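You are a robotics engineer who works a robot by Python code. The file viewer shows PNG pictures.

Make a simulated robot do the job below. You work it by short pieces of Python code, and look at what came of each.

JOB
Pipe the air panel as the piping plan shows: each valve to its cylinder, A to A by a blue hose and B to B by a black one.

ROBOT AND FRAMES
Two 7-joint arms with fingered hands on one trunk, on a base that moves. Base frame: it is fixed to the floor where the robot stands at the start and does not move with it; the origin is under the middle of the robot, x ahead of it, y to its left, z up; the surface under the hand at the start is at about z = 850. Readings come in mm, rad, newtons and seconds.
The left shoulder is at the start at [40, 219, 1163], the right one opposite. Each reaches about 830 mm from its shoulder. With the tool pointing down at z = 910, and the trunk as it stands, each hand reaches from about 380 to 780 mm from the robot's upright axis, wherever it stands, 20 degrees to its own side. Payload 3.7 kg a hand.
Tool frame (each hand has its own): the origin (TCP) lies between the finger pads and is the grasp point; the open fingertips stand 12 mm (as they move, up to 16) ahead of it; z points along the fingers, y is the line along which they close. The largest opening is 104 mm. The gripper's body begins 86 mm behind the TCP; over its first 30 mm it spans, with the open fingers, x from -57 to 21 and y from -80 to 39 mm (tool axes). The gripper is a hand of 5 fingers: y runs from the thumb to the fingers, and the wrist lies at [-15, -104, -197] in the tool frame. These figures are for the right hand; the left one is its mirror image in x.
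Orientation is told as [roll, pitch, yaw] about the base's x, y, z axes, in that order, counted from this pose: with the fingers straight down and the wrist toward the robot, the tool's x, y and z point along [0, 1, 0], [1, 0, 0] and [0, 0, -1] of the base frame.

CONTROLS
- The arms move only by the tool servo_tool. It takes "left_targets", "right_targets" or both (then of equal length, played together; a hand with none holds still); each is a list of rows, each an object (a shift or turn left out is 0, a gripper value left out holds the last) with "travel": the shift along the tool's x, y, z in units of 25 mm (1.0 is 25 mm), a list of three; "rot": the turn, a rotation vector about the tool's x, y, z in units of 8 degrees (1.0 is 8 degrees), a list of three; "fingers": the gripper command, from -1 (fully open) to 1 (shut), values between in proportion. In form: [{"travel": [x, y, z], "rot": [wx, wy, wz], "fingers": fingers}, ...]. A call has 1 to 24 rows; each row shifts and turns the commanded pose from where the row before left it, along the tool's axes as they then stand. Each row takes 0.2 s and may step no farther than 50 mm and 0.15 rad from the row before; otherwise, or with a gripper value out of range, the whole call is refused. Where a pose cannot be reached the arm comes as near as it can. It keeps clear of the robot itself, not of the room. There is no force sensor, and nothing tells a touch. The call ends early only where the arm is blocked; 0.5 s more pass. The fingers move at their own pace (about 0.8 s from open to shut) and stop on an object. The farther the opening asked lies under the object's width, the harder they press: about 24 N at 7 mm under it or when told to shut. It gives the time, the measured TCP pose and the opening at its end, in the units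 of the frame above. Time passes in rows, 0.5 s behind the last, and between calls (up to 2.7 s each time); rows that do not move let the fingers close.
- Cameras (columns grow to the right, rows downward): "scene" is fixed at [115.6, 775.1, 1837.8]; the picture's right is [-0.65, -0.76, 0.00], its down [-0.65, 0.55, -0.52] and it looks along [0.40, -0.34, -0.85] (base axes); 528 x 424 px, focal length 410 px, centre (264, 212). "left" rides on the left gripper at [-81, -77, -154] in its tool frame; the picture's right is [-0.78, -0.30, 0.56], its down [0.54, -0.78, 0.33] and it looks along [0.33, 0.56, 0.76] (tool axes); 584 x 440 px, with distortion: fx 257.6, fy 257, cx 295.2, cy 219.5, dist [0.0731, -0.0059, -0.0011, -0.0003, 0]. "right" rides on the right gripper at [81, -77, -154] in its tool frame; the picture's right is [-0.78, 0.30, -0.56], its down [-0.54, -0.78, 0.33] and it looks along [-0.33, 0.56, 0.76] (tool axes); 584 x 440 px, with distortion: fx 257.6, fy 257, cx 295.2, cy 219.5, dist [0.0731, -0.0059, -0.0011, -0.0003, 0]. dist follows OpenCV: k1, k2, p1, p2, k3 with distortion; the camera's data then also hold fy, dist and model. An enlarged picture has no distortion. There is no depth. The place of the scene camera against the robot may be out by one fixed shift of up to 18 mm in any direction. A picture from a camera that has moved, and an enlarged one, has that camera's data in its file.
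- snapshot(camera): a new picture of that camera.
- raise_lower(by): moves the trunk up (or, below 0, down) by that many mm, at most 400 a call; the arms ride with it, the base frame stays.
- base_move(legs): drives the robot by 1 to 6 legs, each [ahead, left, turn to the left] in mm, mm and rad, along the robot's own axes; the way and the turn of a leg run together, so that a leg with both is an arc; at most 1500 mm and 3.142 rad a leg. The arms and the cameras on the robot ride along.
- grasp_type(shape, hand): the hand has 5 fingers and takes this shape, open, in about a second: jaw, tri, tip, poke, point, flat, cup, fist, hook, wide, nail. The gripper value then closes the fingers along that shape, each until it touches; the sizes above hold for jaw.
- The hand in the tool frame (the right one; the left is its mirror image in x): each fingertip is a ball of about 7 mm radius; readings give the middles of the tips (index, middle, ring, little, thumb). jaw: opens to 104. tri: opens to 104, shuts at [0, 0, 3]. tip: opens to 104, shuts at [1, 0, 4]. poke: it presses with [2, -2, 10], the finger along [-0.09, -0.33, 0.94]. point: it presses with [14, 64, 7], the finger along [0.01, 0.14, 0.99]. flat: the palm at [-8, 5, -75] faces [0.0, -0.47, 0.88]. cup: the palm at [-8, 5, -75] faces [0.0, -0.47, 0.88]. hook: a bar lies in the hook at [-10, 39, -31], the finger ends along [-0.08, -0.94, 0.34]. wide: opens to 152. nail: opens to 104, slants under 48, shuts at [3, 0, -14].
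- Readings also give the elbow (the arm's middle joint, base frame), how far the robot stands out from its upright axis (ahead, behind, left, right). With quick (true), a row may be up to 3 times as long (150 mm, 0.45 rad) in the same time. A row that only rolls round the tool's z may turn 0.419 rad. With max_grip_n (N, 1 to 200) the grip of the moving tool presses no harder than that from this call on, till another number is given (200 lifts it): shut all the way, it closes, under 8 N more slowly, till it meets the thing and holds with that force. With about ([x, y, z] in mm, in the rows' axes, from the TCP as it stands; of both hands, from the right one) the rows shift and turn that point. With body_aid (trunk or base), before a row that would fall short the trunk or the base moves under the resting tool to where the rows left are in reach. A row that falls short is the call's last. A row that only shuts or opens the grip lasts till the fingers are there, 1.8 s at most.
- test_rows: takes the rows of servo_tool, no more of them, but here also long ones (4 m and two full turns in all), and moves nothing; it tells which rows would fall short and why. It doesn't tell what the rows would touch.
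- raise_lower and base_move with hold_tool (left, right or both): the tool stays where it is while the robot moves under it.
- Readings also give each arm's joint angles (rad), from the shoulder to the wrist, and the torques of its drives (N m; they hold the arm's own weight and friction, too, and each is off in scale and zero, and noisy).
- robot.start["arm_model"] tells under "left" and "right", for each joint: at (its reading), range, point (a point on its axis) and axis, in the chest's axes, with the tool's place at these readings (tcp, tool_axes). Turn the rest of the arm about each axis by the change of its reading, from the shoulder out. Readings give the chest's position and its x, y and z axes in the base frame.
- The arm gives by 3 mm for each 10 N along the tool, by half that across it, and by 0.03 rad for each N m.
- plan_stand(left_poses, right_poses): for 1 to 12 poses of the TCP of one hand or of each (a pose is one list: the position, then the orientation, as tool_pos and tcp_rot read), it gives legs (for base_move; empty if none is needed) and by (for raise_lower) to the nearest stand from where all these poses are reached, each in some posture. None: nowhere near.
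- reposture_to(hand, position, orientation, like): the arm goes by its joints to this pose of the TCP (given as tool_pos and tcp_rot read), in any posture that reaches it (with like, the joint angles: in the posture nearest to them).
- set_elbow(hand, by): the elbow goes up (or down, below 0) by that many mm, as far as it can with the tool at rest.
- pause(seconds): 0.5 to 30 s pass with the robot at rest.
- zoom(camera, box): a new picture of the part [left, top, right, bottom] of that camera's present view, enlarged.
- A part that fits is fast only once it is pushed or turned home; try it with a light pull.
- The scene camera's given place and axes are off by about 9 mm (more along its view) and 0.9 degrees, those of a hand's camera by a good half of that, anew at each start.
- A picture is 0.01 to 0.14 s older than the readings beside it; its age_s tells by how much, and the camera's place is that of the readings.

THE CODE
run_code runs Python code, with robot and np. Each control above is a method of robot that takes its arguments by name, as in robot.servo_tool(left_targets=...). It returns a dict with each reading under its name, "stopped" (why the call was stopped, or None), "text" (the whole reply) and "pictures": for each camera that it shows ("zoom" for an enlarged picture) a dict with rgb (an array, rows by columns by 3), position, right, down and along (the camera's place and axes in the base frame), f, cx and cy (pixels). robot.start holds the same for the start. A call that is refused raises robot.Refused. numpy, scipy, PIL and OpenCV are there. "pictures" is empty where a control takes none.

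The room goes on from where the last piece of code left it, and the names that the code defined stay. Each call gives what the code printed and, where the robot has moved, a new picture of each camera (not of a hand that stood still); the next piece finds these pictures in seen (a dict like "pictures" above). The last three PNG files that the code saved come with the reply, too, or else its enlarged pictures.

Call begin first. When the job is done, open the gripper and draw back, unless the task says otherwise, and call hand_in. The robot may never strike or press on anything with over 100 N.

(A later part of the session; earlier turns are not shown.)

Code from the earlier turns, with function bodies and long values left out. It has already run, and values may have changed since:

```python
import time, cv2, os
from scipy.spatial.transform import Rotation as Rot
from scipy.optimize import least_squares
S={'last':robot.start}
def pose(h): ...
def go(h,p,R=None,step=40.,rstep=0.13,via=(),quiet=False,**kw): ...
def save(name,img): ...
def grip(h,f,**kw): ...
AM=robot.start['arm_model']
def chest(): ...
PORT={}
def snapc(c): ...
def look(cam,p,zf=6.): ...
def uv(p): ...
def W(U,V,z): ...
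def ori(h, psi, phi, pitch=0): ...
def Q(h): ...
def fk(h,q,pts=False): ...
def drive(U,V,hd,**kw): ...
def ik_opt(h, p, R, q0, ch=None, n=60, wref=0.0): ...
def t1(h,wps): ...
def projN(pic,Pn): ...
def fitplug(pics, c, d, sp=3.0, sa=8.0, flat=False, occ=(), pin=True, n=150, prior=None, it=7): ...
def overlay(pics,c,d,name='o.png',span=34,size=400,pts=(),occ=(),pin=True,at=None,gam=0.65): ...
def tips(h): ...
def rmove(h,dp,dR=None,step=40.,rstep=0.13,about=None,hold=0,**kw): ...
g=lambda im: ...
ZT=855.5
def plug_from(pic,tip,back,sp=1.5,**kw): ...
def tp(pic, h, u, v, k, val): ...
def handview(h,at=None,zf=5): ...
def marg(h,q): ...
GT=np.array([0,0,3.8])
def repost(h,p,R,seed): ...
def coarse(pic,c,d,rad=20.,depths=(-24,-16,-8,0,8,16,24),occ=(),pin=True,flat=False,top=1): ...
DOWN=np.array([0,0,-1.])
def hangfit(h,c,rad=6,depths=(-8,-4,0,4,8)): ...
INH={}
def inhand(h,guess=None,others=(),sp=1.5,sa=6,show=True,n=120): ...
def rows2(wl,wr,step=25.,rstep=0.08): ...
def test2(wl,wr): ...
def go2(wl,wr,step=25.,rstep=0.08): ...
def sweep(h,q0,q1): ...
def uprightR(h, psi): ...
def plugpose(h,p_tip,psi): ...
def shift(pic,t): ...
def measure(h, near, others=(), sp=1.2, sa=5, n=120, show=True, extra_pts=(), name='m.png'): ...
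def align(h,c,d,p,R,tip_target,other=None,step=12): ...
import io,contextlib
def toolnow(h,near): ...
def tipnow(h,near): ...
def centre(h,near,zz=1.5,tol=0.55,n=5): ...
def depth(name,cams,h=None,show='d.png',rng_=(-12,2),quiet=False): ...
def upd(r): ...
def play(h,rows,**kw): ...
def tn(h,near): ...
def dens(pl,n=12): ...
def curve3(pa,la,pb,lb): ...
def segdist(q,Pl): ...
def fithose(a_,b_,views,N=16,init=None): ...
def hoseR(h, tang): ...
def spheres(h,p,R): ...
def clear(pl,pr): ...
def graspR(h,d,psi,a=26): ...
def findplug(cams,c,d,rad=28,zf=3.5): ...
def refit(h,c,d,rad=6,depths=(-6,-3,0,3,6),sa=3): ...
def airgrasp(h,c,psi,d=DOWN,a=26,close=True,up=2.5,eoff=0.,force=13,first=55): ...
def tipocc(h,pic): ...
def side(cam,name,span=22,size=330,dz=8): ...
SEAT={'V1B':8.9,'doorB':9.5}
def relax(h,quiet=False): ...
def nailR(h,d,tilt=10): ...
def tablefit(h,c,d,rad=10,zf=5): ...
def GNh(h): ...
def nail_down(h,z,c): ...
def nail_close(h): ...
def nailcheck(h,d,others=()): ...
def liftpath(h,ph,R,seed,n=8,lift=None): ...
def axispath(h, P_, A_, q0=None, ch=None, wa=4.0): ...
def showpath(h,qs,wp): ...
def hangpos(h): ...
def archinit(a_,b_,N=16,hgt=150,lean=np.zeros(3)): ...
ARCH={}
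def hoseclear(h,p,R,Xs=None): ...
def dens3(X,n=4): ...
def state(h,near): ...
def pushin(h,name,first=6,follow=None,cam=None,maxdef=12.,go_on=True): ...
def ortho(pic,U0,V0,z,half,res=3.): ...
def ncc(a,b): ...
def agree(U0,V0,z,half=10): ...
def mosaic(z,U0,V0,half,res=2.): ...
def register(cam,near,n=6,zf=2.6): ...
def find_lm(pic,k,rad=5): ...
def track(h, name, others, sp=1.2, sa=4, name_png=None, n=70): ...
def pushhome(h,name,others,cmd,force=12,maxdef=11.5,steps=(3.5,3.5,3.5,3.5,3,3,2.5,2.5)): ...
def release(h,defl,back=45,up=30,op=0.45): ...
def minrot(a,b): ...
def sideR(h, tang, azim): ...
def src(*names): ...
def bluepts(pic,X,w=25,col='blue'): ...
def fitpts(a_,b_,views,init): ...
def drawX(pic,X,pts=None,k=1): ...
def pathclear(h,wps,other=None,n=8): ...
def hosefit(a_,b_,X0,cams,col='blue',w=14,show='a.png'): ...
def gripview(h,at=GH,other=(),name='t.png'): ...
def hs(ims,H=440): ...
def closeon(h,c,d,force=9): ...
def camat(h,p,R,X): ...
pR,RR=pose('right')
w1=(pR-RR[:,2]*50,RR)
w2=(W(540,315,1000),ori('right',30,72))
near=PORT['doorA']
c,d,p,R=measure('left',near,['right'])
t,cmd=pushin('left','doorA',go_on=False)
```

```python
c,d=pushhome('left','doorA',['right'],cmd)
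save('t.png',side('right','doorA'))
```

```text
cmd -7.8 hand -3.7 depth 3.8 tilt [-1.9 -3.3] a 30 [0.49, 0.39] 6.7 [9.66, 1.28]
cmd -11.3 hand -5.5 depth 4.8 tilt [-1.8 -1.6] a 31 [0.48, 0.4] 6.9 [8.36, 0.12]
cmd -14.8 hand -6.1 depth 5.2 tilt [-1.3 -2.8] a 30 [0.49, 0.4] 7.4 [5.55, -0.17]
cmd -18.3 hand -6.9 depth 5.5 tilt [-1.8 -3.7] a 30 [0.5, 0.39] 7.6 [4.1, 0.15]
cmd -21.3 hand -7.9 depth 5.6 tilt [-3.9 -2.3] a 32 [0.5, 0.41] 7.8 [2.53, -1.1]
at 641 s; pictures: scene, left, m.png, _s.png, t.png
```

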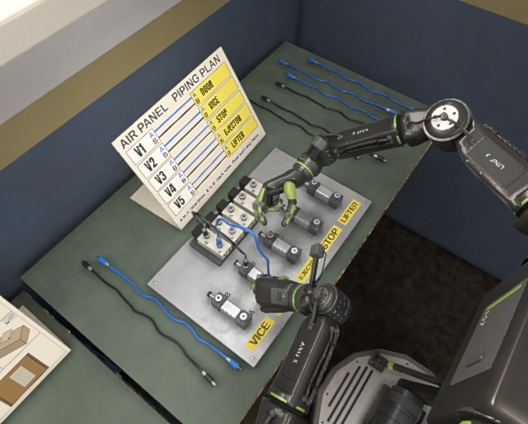

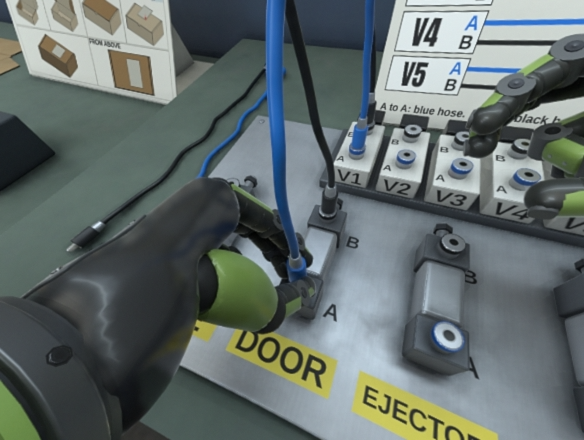

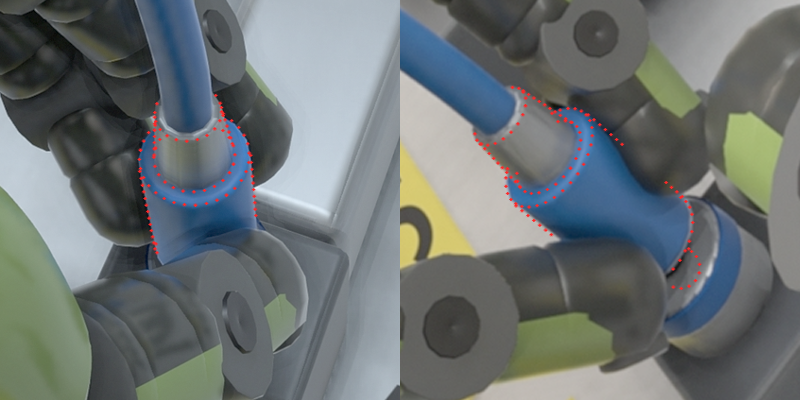

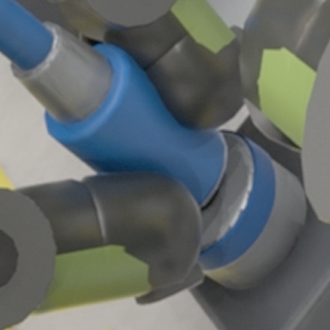

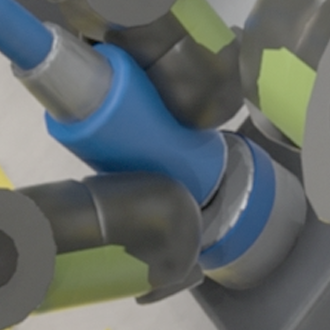

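```python
def more(h,name,others,steps=(2.5,2.5),goal=8.4):
    near=PORT[name];c,d,p,R,s=track(h,name,others)
    for dz in steps:
        lat=(near-c)*[1,1,0]*0.9;n_=np.linalg.norm(lat)
        if n_>2:lat*=2/n_
        zb=(p+R@GT)[2];rmove(h,lat+[0,0,-dz],step=2)
        c,d,p,R,s=track(h,name,others,name_png='m.png');S['defl']+=dz-(zb-(p+R@GT)[2]);dep=-(c+20.5*d-near)[2]
        print('defl %.1f depth %.1f'%(S['defl'],dep),'tilt',np.degrees(uv(d)[:2]).round(1),'a %.0f'%np.degrees(np.arcsin(abs(INH[h][1][0]))),s,S['last'][h+'_grip_width'],S['last'][h+'_joint torques'][:2])
        if dep>goal or abs(d[2])<np.cos(np.radians(9)):break
    return dep
more('left','doorA',['right'])
save('t.png',side('right','doorA'))
```

```text
defl 15.6 depth 5.7 tilt [-3.6 -2.2] a 32 [0.49, 0.41] 8.0 [-0.21, 0.45]
defl 17.7 depth 5.7 tilt [-3.9 -2.4] a 33 [0.5, 0.4] 8.2 [-1.72, -0.1]
at 643 s; pictures: scene, m.png, _s.png, t.png
```

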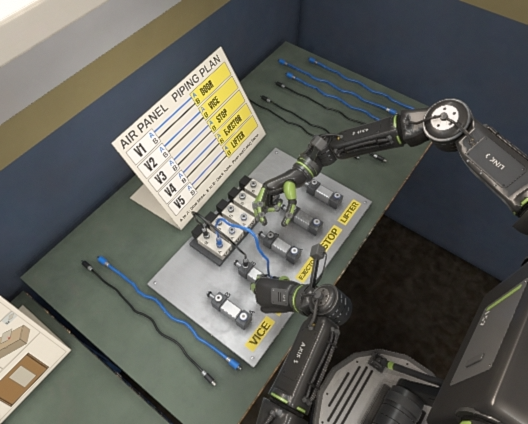

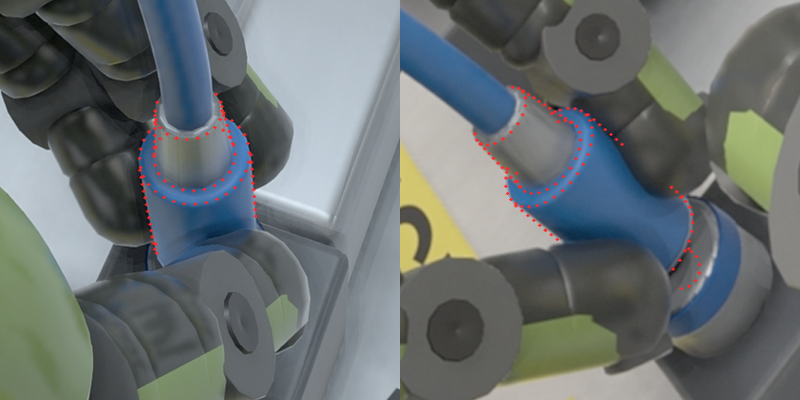

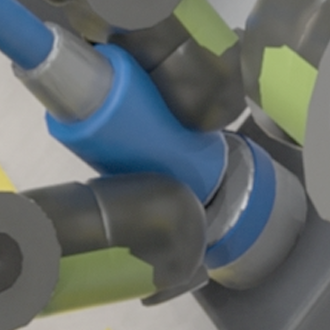

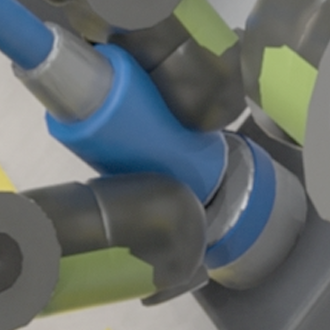

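```python
def tipsrel(h,name):
    near=PORT[name];p,R=toolnow(h,near);f=np.array(S['last'][h+'_fingertips'])
    for nm,q in zip(('index','middle','ring','little','thumb'),f):
        v=uv(p+R@q-near);print(nm,v.round(1),'r %.1f'%np.hypot(*v[:2]))
tipsrel('left','doorA');print(INH['left'],S['last']['left_joint torques'],Q('left'))
z=look('scene',near,6);save('a.png',g(z['rgb']))
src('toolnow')
```

```text
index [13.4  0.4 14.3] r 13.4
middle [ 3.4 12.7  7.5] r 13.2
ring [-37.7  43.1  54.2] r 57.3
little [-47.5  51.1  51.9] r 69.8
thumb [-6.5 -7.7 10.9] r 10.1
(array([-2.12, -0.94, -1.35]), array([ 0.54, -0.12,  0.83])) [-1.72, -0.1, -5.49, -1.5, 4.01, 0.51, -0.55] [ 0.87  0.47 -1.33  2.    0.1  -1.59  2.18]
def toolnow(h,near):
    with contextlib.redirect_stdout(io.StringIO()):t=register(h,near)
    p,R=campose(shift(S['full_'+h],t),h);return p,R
at 643 s; pictures: a.png
```

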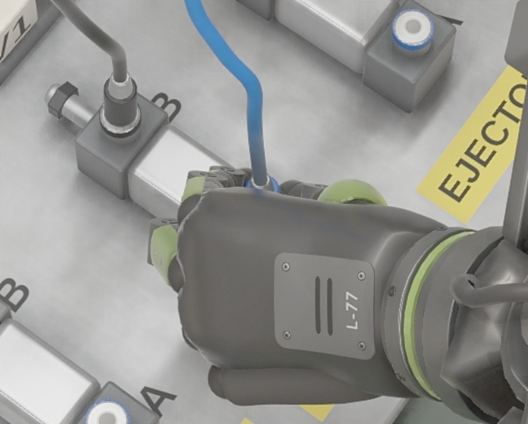

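```python
def Jp(h):
    q=Q(h);pt,Rt,js,ax=fk(h,q,True);ch=chest();return np.cross(ax,pt-js)@ch[1].T/1000
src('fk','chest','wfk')
J=Jp('left');print(np.array([uv(x) for x in J]).round(2))
dt_=np.array(S['last']['left_joint torques'][:4])-np.array([11.05,1.62,4.03,2.52])
F=np.linalg.lstsq(J[:4],dt_,rcond=None)[0];print(uv(F),J[:4]@F-dt_)
```

```text
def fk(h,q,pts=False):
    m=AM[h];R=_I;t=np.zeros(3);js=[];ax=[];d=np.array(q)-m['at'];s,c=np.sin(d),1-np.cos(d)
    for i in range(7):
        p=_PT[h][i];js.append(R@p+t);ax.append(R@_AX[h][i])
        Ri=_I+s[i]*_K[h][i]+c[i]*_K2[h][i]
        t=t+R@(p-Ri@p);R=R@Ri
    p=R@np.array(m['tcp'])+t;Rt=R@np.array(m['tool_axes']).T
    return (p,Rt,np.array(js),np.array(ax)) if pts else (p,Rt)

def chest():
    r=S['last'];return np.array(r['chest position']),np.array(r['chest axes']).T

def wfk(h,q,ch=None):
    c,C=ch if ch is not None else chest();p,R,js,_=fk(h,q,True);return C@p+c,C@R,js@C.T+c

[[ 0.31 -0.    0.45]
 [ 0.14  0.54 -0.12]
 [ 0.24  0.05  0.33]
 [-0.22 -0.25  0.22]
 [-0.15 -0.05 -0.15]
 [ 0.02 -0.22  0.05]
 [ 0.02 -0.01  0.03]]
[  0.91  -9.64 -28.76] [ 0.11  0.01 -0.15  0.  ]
at 643 s; pictures: none, as the robot has not moved
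```

```python
tau0=np.array([11.05,1.62,4.03,2.52])
def force(h,tau0):
    J=Jp(h);n=len(tau0);return uv(np.linalg.lstsq(J[:n],np.array(S['last'][h+'_joint torques'][:n])-tau0,rcond=None)[0]).round(0)
def nudge(h,name,others,dU,dV,dz,tau0):
    near=PORT[name];zb=pose(h)[0][2];rmove(h,W(dU,dV,-dz),step=2);S['defl']+=dz-(zb-pose(h)[0][2])
    c,d,p,R,s=track(h,name,others,name_png='m.png');dep=-(c+20.5*d-near)[2]
    print((dU,dV,dz),'defl %.1f depth %.1f'%(S['defl'],dep),'tilt',np.degrees(uv(d)[:2]).round(1),'a %.0f'%np.degrees(np.arcsin(abs(INH[h][1][0]))),'c',INH[h][0].round(1),s,S['last'][h+'_grip_width'],'F',force(h,tau0));return dep
for mv in [(0,2,0),(0,2,0)]:
    if nudge('left','doorA',['right'],*mv,tau0)>8.3:break
```

```text
(0, 2, 0) defl 17.6 depth 5.7 tilt [-3.1 -2.9] a 32 c [-2.3 -0.8 -1.5] [0.5, 0.39] 8.2 F [ -1.  -7. -26.]
(0, 2, 0) defl 16.1 depth 5.9 tilt [-3.  -3.9] a 31 c [-2.4 -1.  -1.4] [0.49, 0.38] 8.2 F [ -2.  -4. -23.]
at 644 s; pictures: scene, m.png
```

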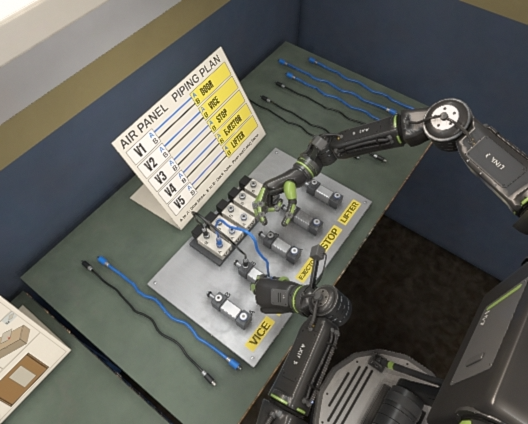

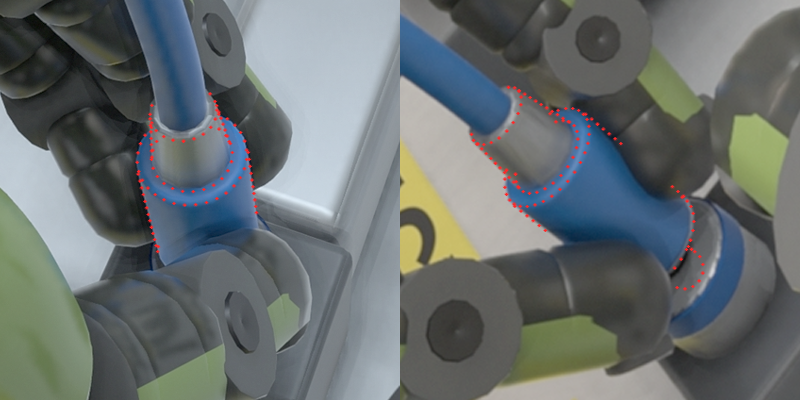

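```python
def upright(h,name,others,gain=1.0):
    c,d,p,R,s=track(h,name,others);dR=Rot.from_rotvec(Rot.from_matrix(minrot(d,DOWN)).as_rotvec()*gain).as_matrix()
    rmove(h,[0,0,0],dR,about=R.T@(PORT[name]+[0,0,-2]-p),step=2,rstep=0.03)
grip('left',1.0,max_grip_n=16)
upright('left','doorA',['right'])
for mv in [(0,0,1.5),(0,0,2.5)]:
    if nudge('left','doorA',['right'],*mv,tau0)>8.3:break
tipsrel('left','doorA')
```

```text
(0, 0, 1.5) defl 17.5 depth 5.9 tilt [-1.9 -4.1] a 28 c [-2.6  0.6 -2.1] [0.54, 0.38] 8.0 F [  2.  -9. -30.]
(0, 0, 2.5) defl 19.8 depth 5.9 tilt [-2.2 -3.7] a 28 c [-2.6  0.7 -2. ] [0.55, 0.38] 8.0 F [  1.  -8. -31.]
index [12.5 -1.1 13.7] r 12.5
middle [ 2.6 13.   6.1] r 13.3
ring [-41.7  39.5  54. ] r 57.5
little [-51.4  47.6  51.8] r 70.1
thumb [-5.5 -7.1  9.9] r 8.9
at 646 s; pictures: scene, left, m.png
```

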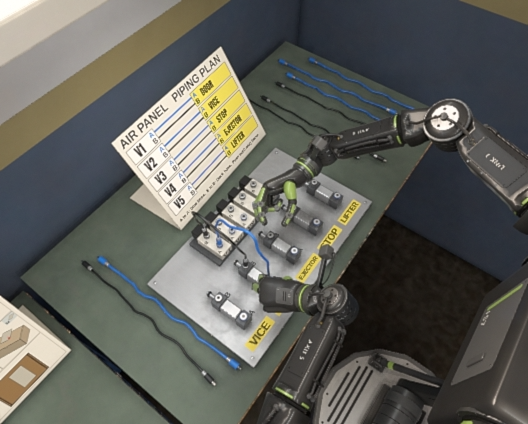

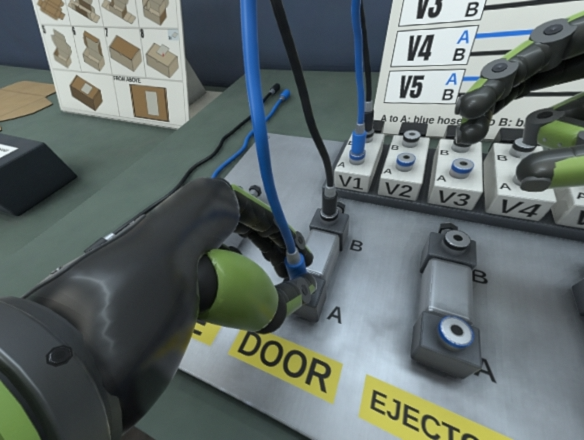

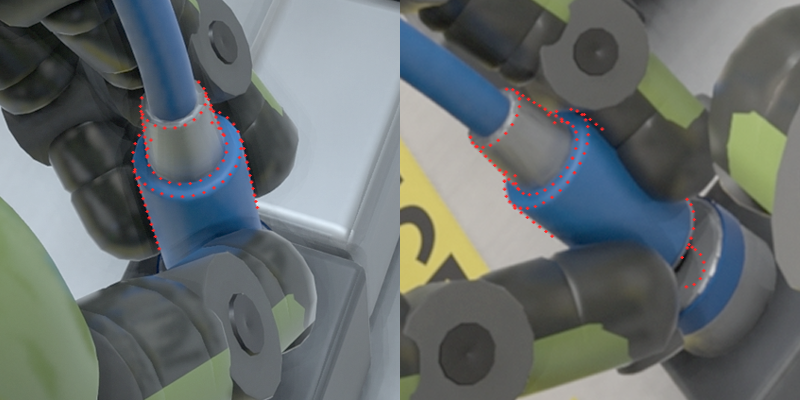

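```python
h='left';rmove(h,[0,0,S['defl']-3],step=4);print(force(h,tau0));tipsrel(h,'doorA')
grip(h,0.62,max_grip_n=10);upd(robot.pause(seconds=0.5));print(S['last']['left_grip_width'])
dep,c,d=depth('doorA',['left','right'],'left',rng_=(-10.5,-2))
```

```text
[ 2. -8. -6.]
index [11.9 -1.  14.4] r 12.0
middle [ 2.  12.8  6.7] r 13.0
ring [-41.4  39.4  56.1] r 57.1
little [-51.1  47.5  54.2] r 69.8
thumb [-6.5 -7.4 10.8] r 9.8
21.1
doorA depth 4.2 tilt [-0.4 -0.2] off [0.  0.2] [0.23, 0.46]
at 649 s; pictures: scene, left, d.png
```

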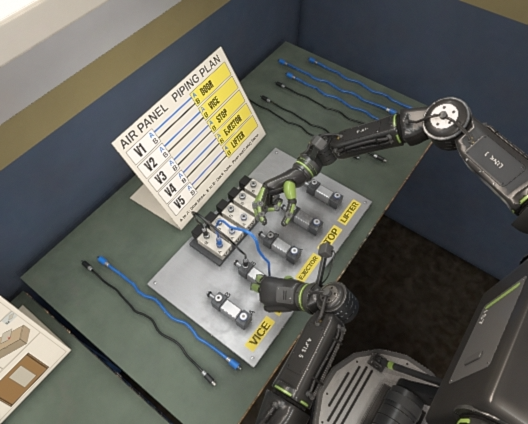

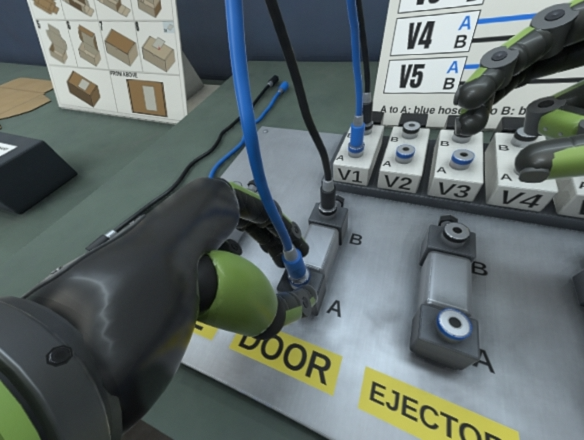

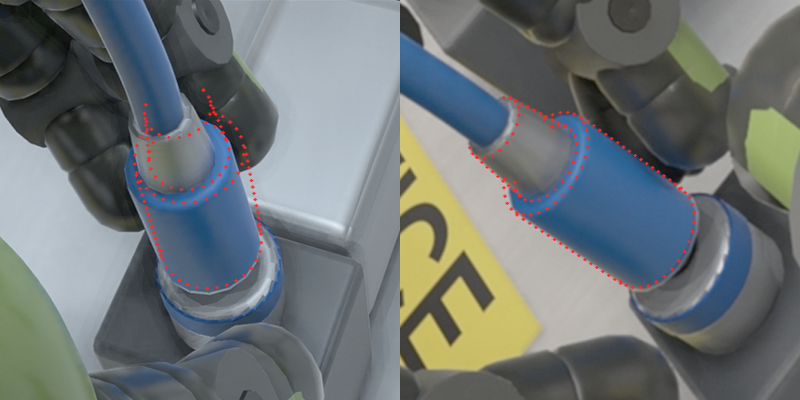

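```python
def portfit(name,cams,h=None,c0=None,d0=DOWN,dep=5.,show='d.png'):
    near=PORT[name];pics=[];oc=()
    for cam in cams:
        with contextlib.redirect_stdout(io.StringIO()):t=register(cam,near)
        z=shift(look(cam,near+[0,0,14]-t,6),t);pics.append(z)
        if cam==h:oc=tipocc(h,z)
    def prior(c,d):
        q=c+d*(near[2]-1.5-c[2])/d[2];return 0.02*np.sum((q-near)[:2]**2)
    c,d,s=fitplug(pics,near-d0*(20.5-dep),d0,sp=1.5,sa=7,occ=oc,n=140,prior=prior,it=7)
    print(name,'depth %.1f'%-(c+20.5*d-near)[2],'tilt',np.degrees(uv(d)[:2]).round(1),s)
    if show:overlay(pics,c,d,size=400,span=26,occ=oc,name=show,pin=False)
    return c,d
c,d=portfit('doorA',['left','right'],'left',d0=W(0,-0.1,-0.995))
```

```text
doorA depth 6.0 tilt [-0.  -4.3] [0.51, 0.46]
at 649 s; pictures: d.png
```

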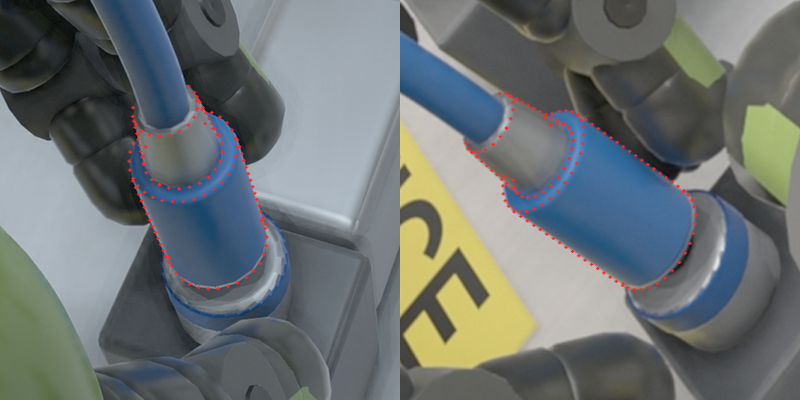

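```python
def regrip(h,name,c,d,psi,a=35,up=4.5,force=16):
    near=PORT[name];R=graspR(h,DOWN,psi,a);tgt=c-d*up
    p0,R0_=toolnow(h,near);pr,Rr=pose(h)
    rmove(h,tgt-(p0+R0_@GT),R@R0_.T,about=GT,step=4,rstep=0.04)
    for i in range(2):
        p0,R0_=toolnow(h,near);off=tgt-(p0+R0_@GT);print('off',uv(off).round(1))
        if np.linalg.norm(off)<0.9:break
        rmove(h,off,step=3)
    p0,R0_=toolnow(h,near);INH[h]=(R0_.T@(c-p0),R0_.T@d)
    grip(h,1.0,max_grip_n=7.5);upd(robot.pause(seconds=1.0));grip(h,1.0,max_grip_n=force);S['defl']=0.
    S['tau0']=np.array(S['last'][h+'_joint torques'][:4]);tipsrel(h,name)
regrip('left','doorA',c,d,38)
for mv in [(0,0,3),(0,0,3),(0,0,3),(0,0,3)]:
    if nudge('left','doorA',['right'],*mv,tau0)>8.3:break
```

```text
off [-0.1 -0.8  0.3]
off [0.5 0.9 0.5]
index [12.7  1.5 24. ] r 12.8
middle [ 3.7 13.  15. ] r 13.5
ring [-39.4  46.3  61.8] r 60.8
little [-48.2  55.3  58.6] r 73.4
thumb [-8.7 -4.6 20.1] r 9.9
(0, 0, 3) defl 2.8 depth 5.7 tilt [-0.4 -5.4] a 31 c [2.1 0.2 7.3] [0.47, 0.38] 5.1 F [ 3. -1. -3.]
(0, 0, 3) defl 6.3 depth 5.8 tilt [-1.2 -5.4] a 32 c [2.2 0.2 7.2] [0.48, 0.38] 5.1 F [ 2. -3. -8.]
(0, 0, 3) defl 8.9 depth 5.8 tilt [-1.5 -5.4] a 32 c [2.  0.3 7. ] [0.48, 0.38] 5.5 F [  1.  -0. -11.]
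(0, 0, 3) defl 10.9 depth 5.9 tilt [-2.4 -5. ] a 33 c [1.8 0.2 6.6] [0.47, 0.37] 5.6 F [  3.  -2. -15.]
at 657 s; pictures: scene, left, m.png
```

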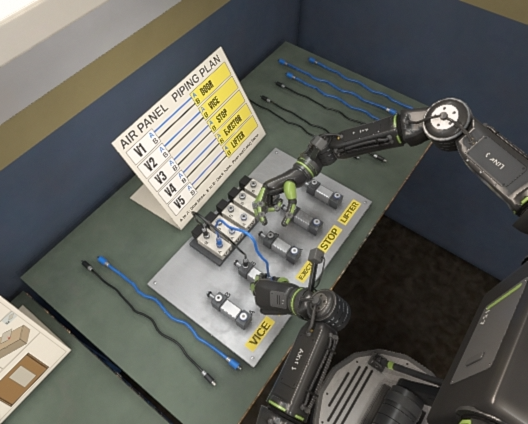

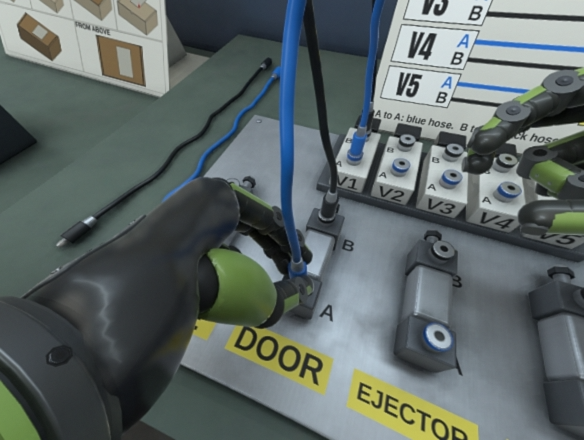

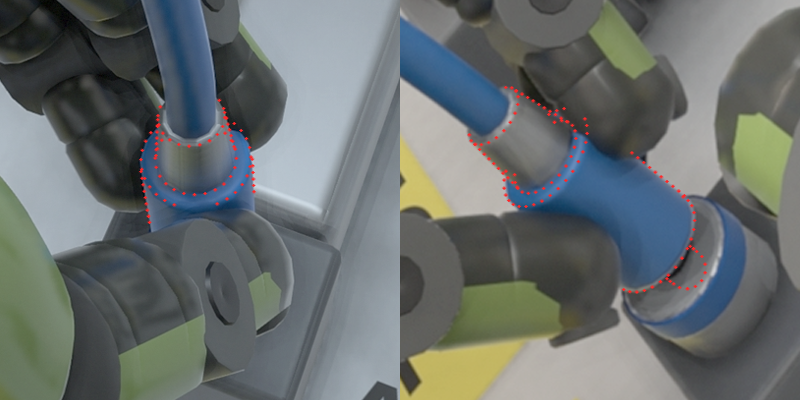

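```python
for mv in [(-0.7,-2,2),(0,-1,2.5),(0,0,2.5),(0,0,2.5)]:
    if nudge('left','doorA',['right'],*mv,tau0)>8.3:break
```

```text
(-0.7, -2, 2) defl 10.1 depth 9.4 tilt [-1.9 -4.2] a 33 c [1.9 0.2 6.6] [0.47, 0.34] 5.6 F [  4.  -5. -15.]
at 658 s; pictures: scene, left, m.png
```

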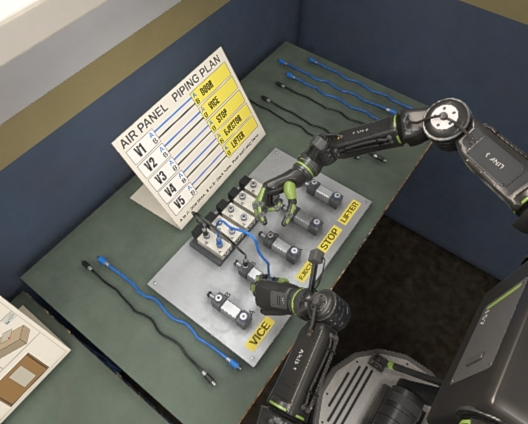

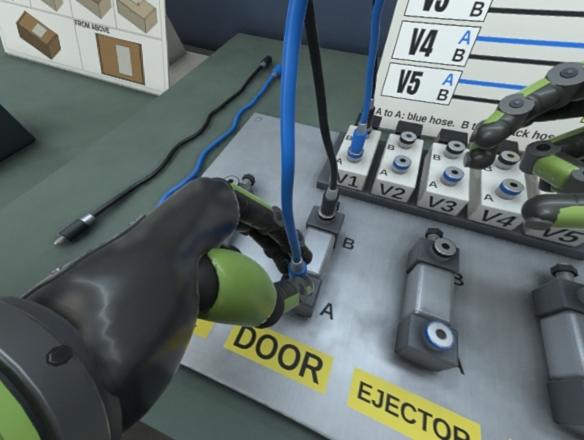

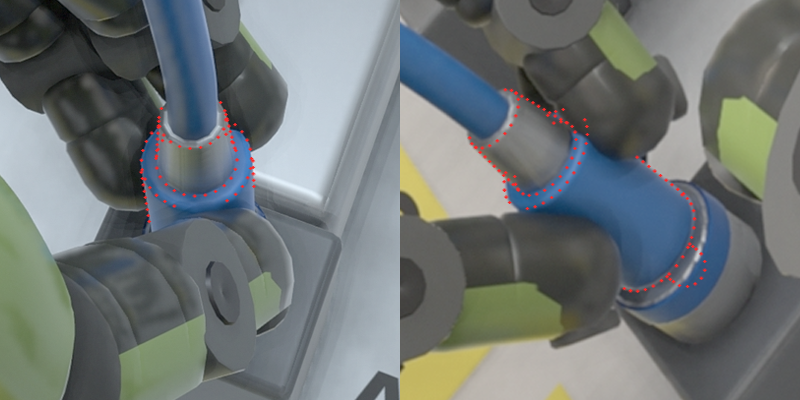

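```python
nudge('left','doorA',['right'],0,0,2,tau0)
dfl=S['defl'];nudge('left','doorA',['right'],0,1,-(dfl+2),tau0)
nudge('left','doorA',['right'],0,0,-3,tau0)
rmove('left',[0,0,-4],step=2)
release('left',0)
c,d=portfit('doorA',['left','right'],'left',dep=9);SEAT['doorA']=9.4
```

```text
(0, 0, 2) defl 11.8 depth 9.5 tilt [-1.4 -3.6] a 33 c [1.7 0.4 6.4] [0.46, 0.33] 5.6 F [  2.  -4. -15.]
(0, 1, np.float64(-13.800000000000068)) defl -0.2 depth 9.6 tilt [-0.4 -4.9] a 31 c [3.5 0.7 7.8] [0.44, 0.34] 5.8 F [-3.  3.  7.]
(0, 0, -3) defl -2.7 depth 9.4 tilt [ 0.4 -5.3] a 30 c [3.7 0.8 8. ] [0.47, 0.33] 5.9 F [-1.  0. 11.]
doorA depth 9.2 tilt [ 0.6 -4.5] [0.43, 0.41]
at 665 s; pictures: scene, left, m.png, d.png
```

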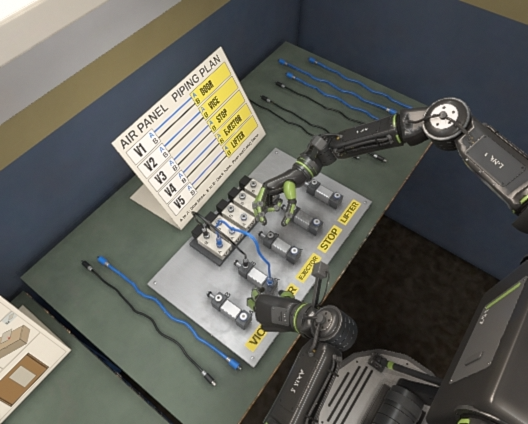

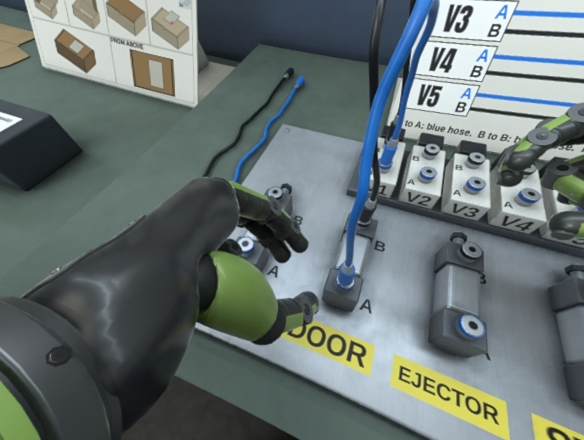

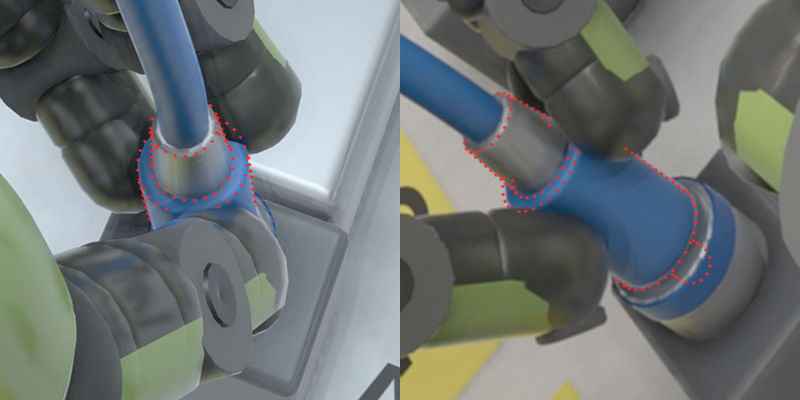

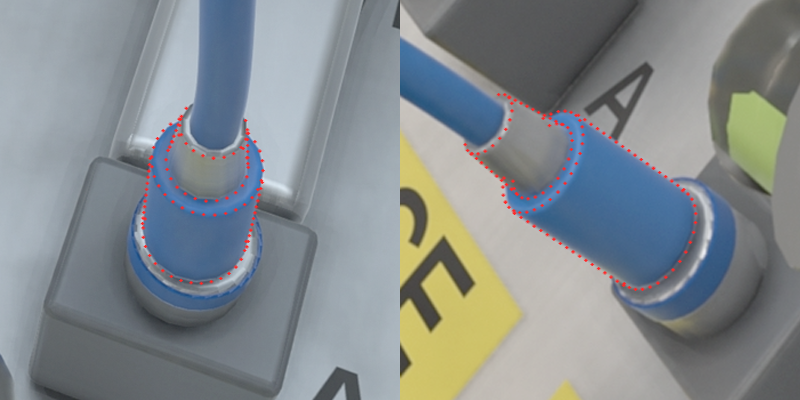

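```python
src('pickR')
wl=(W(480,540,1080),ori('left',10,45));wr=(W(560,270,1100),ori('right',0,55))
print(test2([wl],[wr]));go2([wl],[wr],step=30,rstep=0.12)
X0=np.vstack([PORT['V1A']+[0,0,33],archinit(PORT['V1A']+[0,0,33],PORT['doorA']+[0,0,33],hgt=160),PORT['doorA']+[0,0,33]])
ARCH['1A']=hosefit(X0[0],X0[-1],X0,['scene','right','left'],w=28)
```

```text
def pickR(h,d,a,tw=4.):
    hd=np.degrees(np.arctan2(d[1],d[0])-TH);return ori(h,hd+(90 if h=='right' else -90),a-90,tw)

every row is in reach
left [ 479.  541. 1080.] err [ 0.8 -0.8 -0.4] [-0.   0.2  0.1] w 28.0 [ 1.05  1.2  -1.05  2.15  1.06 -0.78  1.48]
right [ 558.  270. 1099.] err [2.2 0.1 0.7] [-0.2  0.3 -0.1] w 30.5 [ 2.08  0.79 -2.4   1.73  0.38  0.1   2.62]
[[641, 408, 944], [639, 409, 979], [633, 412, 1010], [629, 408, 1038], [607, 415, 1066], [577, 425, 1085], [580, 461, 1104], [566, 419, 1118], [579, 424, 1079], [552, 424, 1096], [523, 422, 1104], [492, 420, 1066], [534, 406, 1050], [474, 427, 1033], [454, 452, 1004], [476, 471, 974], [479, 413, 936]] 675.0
at 668 s; pictures: scene, right, left, a.png
```

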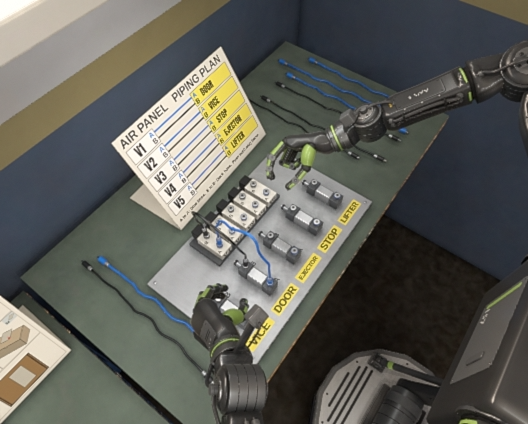

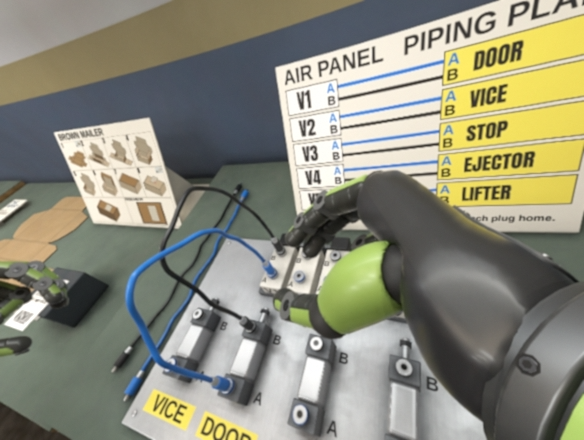

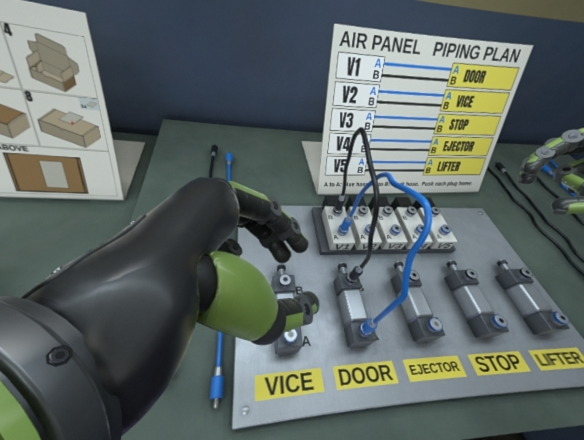

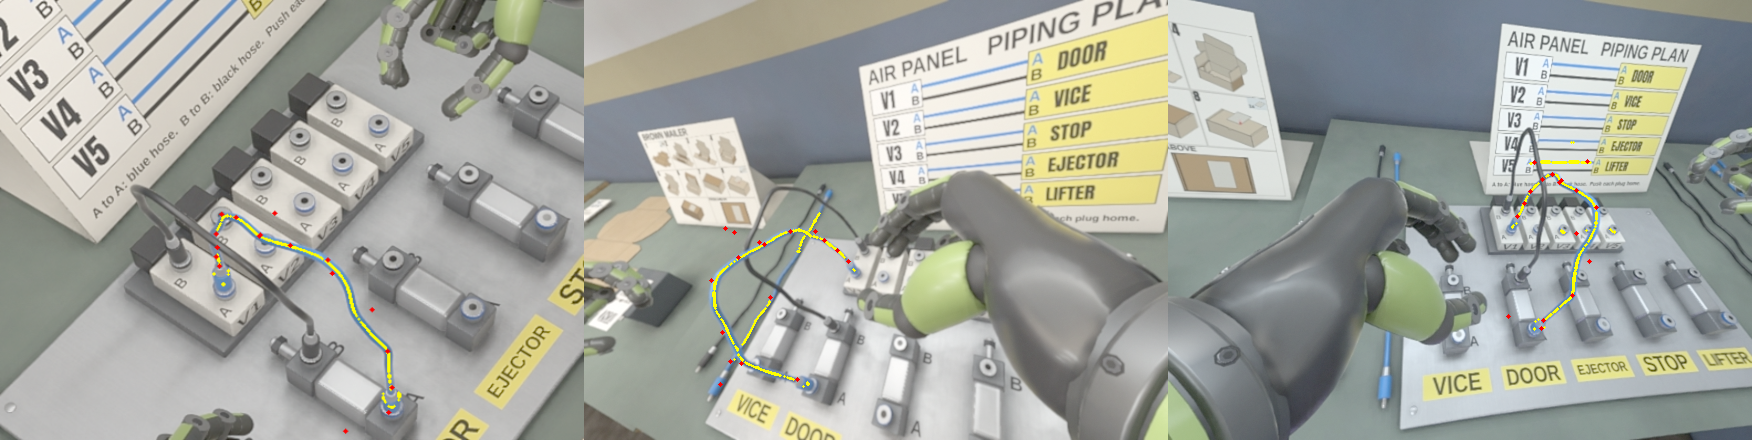

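```python
from scipy.ndimage import map_coordinates
def hmask(pic,col):
    im=pic['rgb'].astype(float)
    if col=='blue':m=(im[...,2]-im[...,0]>45)&(im[...,2]>im[...,1]+15)&(im[...,0]<0.55*im[...,2])
    else:
        gr=im.mean(2).astype(np.float32);bg=cv2.morphologyEx(gr,cv2.MORPH_CLOSE,cv2.getStructuringElement(cv2.MORPH_ELLIPSE,(15,15)));m=(gr<0.72*bg)&(gr<95)&(im[...,2]-im[...,0]<25)
    m=m.astype(np.uint8);d_in=cv2.distanceTransform(m,cv2.DIST_L2,5);ridge=(d_in>=cv2.dilate(d_in,np.ones((3,3)))-0.5)&(m>0)
    return cv2.GaussianBlur(cv2.distanceTransform((~ridge).astype(np.uint8),cv2.DIST_L2,5),(0,0),1.0)
def hosefit2(X0,cams,col='blue',Ltot=405,show='a.png',free_end=False,pics=None,quiet=False):
    pics=pics or [look('scene',X0[len(X0)//2],2.5) if cam=='scene' else snapc(cam) for cam in cams];D=[hmask(z,col) for z in pics];N=len(X0)-1
    def un(x):return np.vstack([X0[0],x.reshape(-1,3)]) if free_end else np.vstack([X0[0],x.reshape(-1,3),X0[-1]])
    def res(x,fs):
        X=un(x);out=[np.diff(X,2,axis=0).ravel()/7,(np.linalg.norm(np.diff(X,axis=0),axis=1)-Ltot/N)/2];Y=dens3(X,3)
        for z,dd in zip(pics,D):
            q=projN(z,Y);Hh,Ww=dd.shape;dep=(Y-z['position'])@z['along'];ins=(q[:,0]>0)&(q[:,0]<Ww-1)&(q[:,1]>0)&(q[:,1]<Hh-1)&(dep>30)
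            v=map_coordinates(dd,[np.clip(q[:,1],0,Hh-1),np.clip(q[:,0],0,Ww-1)],order=1)*np.abs(dep)/z['f'];v=np.where(ins,v,fs)
            out.append(np.sqrt(np.log1p((v/fs)**2))*1.6)
        return np.concatenate(out)
    x=(X0[1:] if free_end else X0[1:-1]).ravel()
    for fs in(20,8,3):x=least_squares(res,x,args=(fs,),max_nfev=25,diff_step=3e-4).x
    X=un(x)
    if not quiet:print(np.array([uv(x) for x in X]).round().astype(int).tolist())
    if show:save(show,hs([drawX(z,X) for z in pics]))
    return X
ARCH['1A']=hosefit2(X0,['scene','right','left'])
ARCH['1B']=hosefit2(ARCH['1B'],['scene','right','left'],'black',show='b.png')
```

```text
[[641, 408, 944], [639, 409, 970], [637, 411, 996], [631, 412, 1021], [622, 412, 1045], [608, 416, 1065], [587, 421, 1077], [564, 424, 1088], [543, 423, 1100], [520, 422, 1101], [505, 425, 1082], [496, 427, 1059], [484, 424, 1037], [476, 422, 1013], [476, 421, 987], [477, 418, 961], [479, 413, 936]]
[[686, 408, 944], [689, 413, 968], [692, 419, 992], [689, 425, 1017], [685, 430, 1041], [676, 435, 1064], [663, 441, 1083], [643, 445, 1096], [619, 445, 1093], [594, 444, 1086], [570, 445, 1078], [555, 442, 1059], [553, 434, 1035], [551, 428, 1010], [549, 420, 986], [550, 413, 961], [554, 413, 936]]
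at 668 s; pictures: a.png, b.png
```

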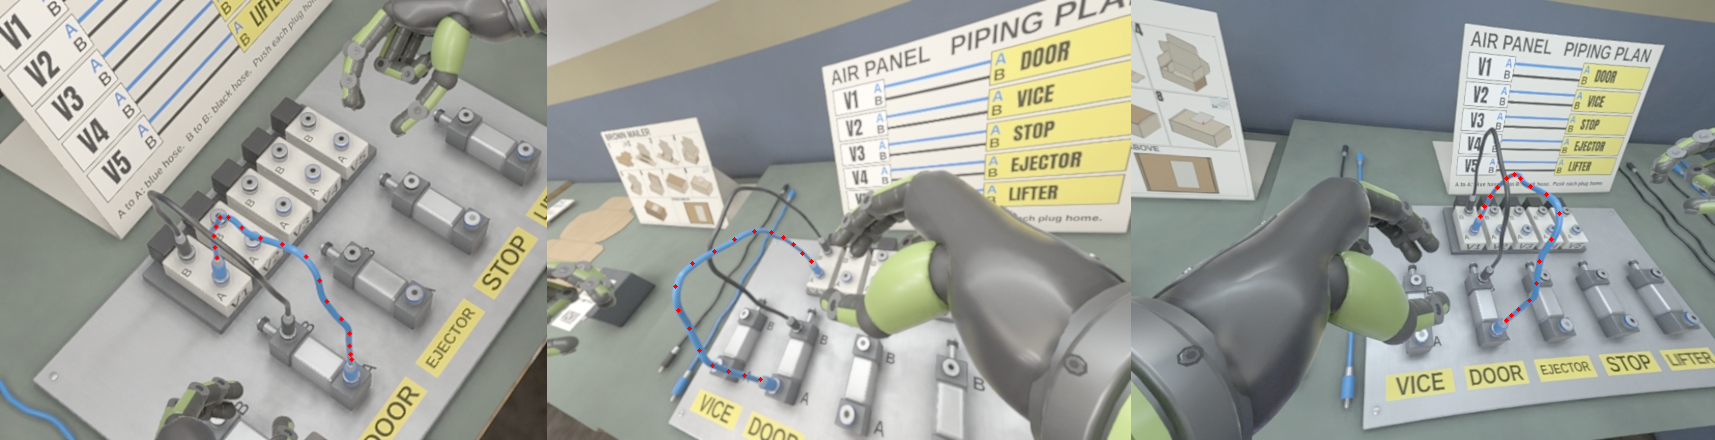

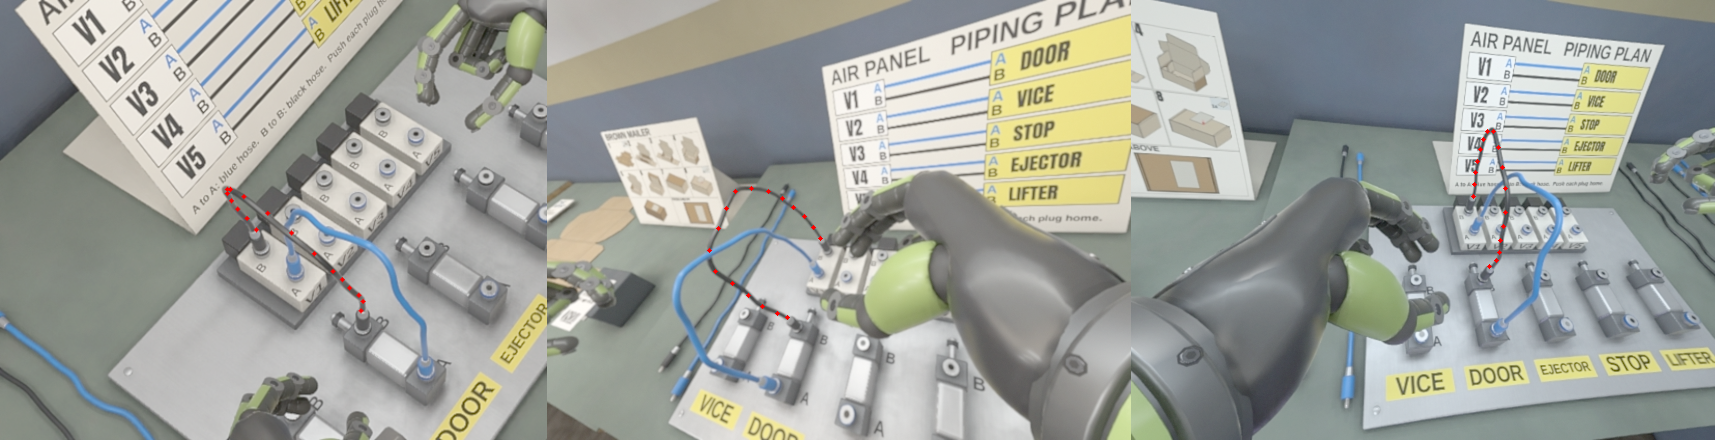

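```python
drive(35,395,0)
c=W(464,661,ZT);d=W(-1,0,0);Rn=nailR('left',d);pa=c+[0,0,70]-Rn@GNh('left')
wps=[(W(500,640,1060),ori('left',50,20)),(pa,Rn),(pa-[0,0,70],Rn)]
print(t1('left',wps),pathclear('left',wps),Q('left'))
print(ik_opt('left',pa,Rn,Q('left')))
```

```text
base [ 33.11 392.18] -0.2 None
every row is in reach [(253, 102), (226, 77), (226, 70)] [ 1.06  1.19 -1.05  2.15  1.06 -0.79  1.48]
(array([ 1.72,  0.59, -2.18,  1.75,  1.46, -1.68,  2.67]), True)
at 669 s; pictures: scene, right, left
```

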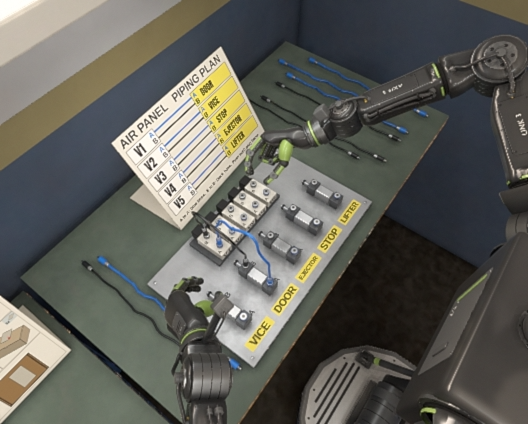

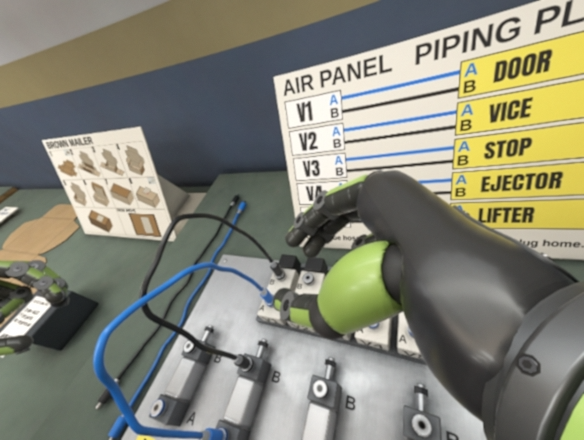

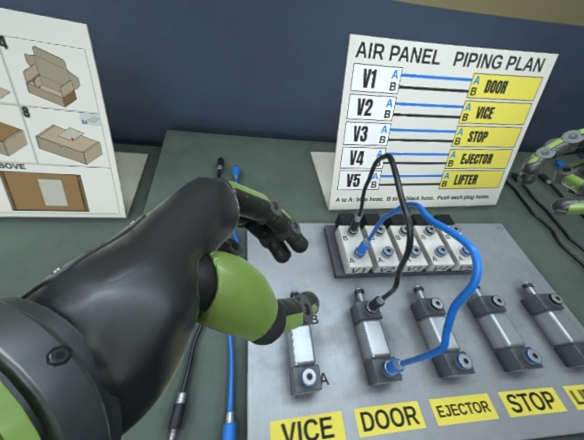

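```python
upd(robot.grasp_type(shape='nail',hand='left'));grip('left',0.55)
go('left',*wps[1],via=wps[:1],step=35);print(Q('left'))
z,c,d,s=tablefit('left',c,d,12);print(uv(c),uv(d),s);overlay([z],c,d,size=450,span=40)
```

```text
left at [292.6 748.2 911.9] err [ 0.86  0.99 -0.41] [-0.08 -0.16  0.18] w 23.2
[ 1.36  0.7  -1.67  1.76  1.19 -2.02  2.58]
[463.53 662.91 855.5 ] [-0.99  0.11  0.  ] [0.42]
at 676 s; pictures: scene, left, o.png
```

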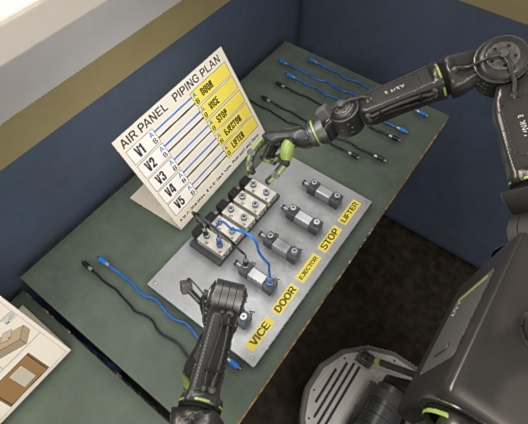

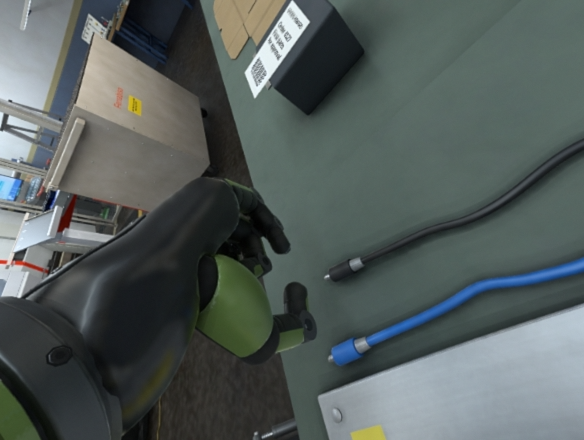

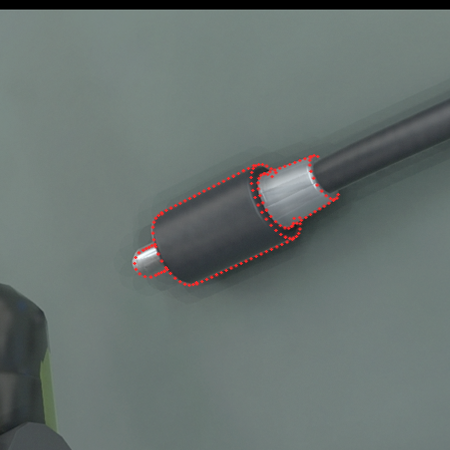

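```python
relax('left');Rn=nailR('left',d);w=(c+[0,0,35]-Rn@GNh('left'),Rn);print(t1('left',[w,(w[0]-[0,0,36],Rn)]))
go('left',*w,step=15)
z,c,d,s=tablefit('left',c,d,5);print(uv(c),uv(d),s);S['d']=d
z,gz=nail_down('left',z,c)
save('a.png',g(handview('left',GNh('left'),4)['rgb']))
```

```text
left relax [ 1.36  0.7  -1.67  1.76  1.19 -2.02  2.58] -> [ 1.67  0.6  -2.13  1.75  1.43 -1.72  2.67] aim [ 1.72  0.59 -2.18  1.75  1.46 -1.68  2.66] dz 85
every row is in reach
left at [292.6 752.2 875.9] err [-0.14 -0.7   0.59] [ 0.31 -0.16  0.45] w 23.2
[464.11 664.   855.5 ] [-0.99  0.11  0.  ] [0.44]
above [-1.07  0.57 -7.64] 862.6 [0.41]
down at 858.2
at 682 s; pictures: scene, left, a.png
```

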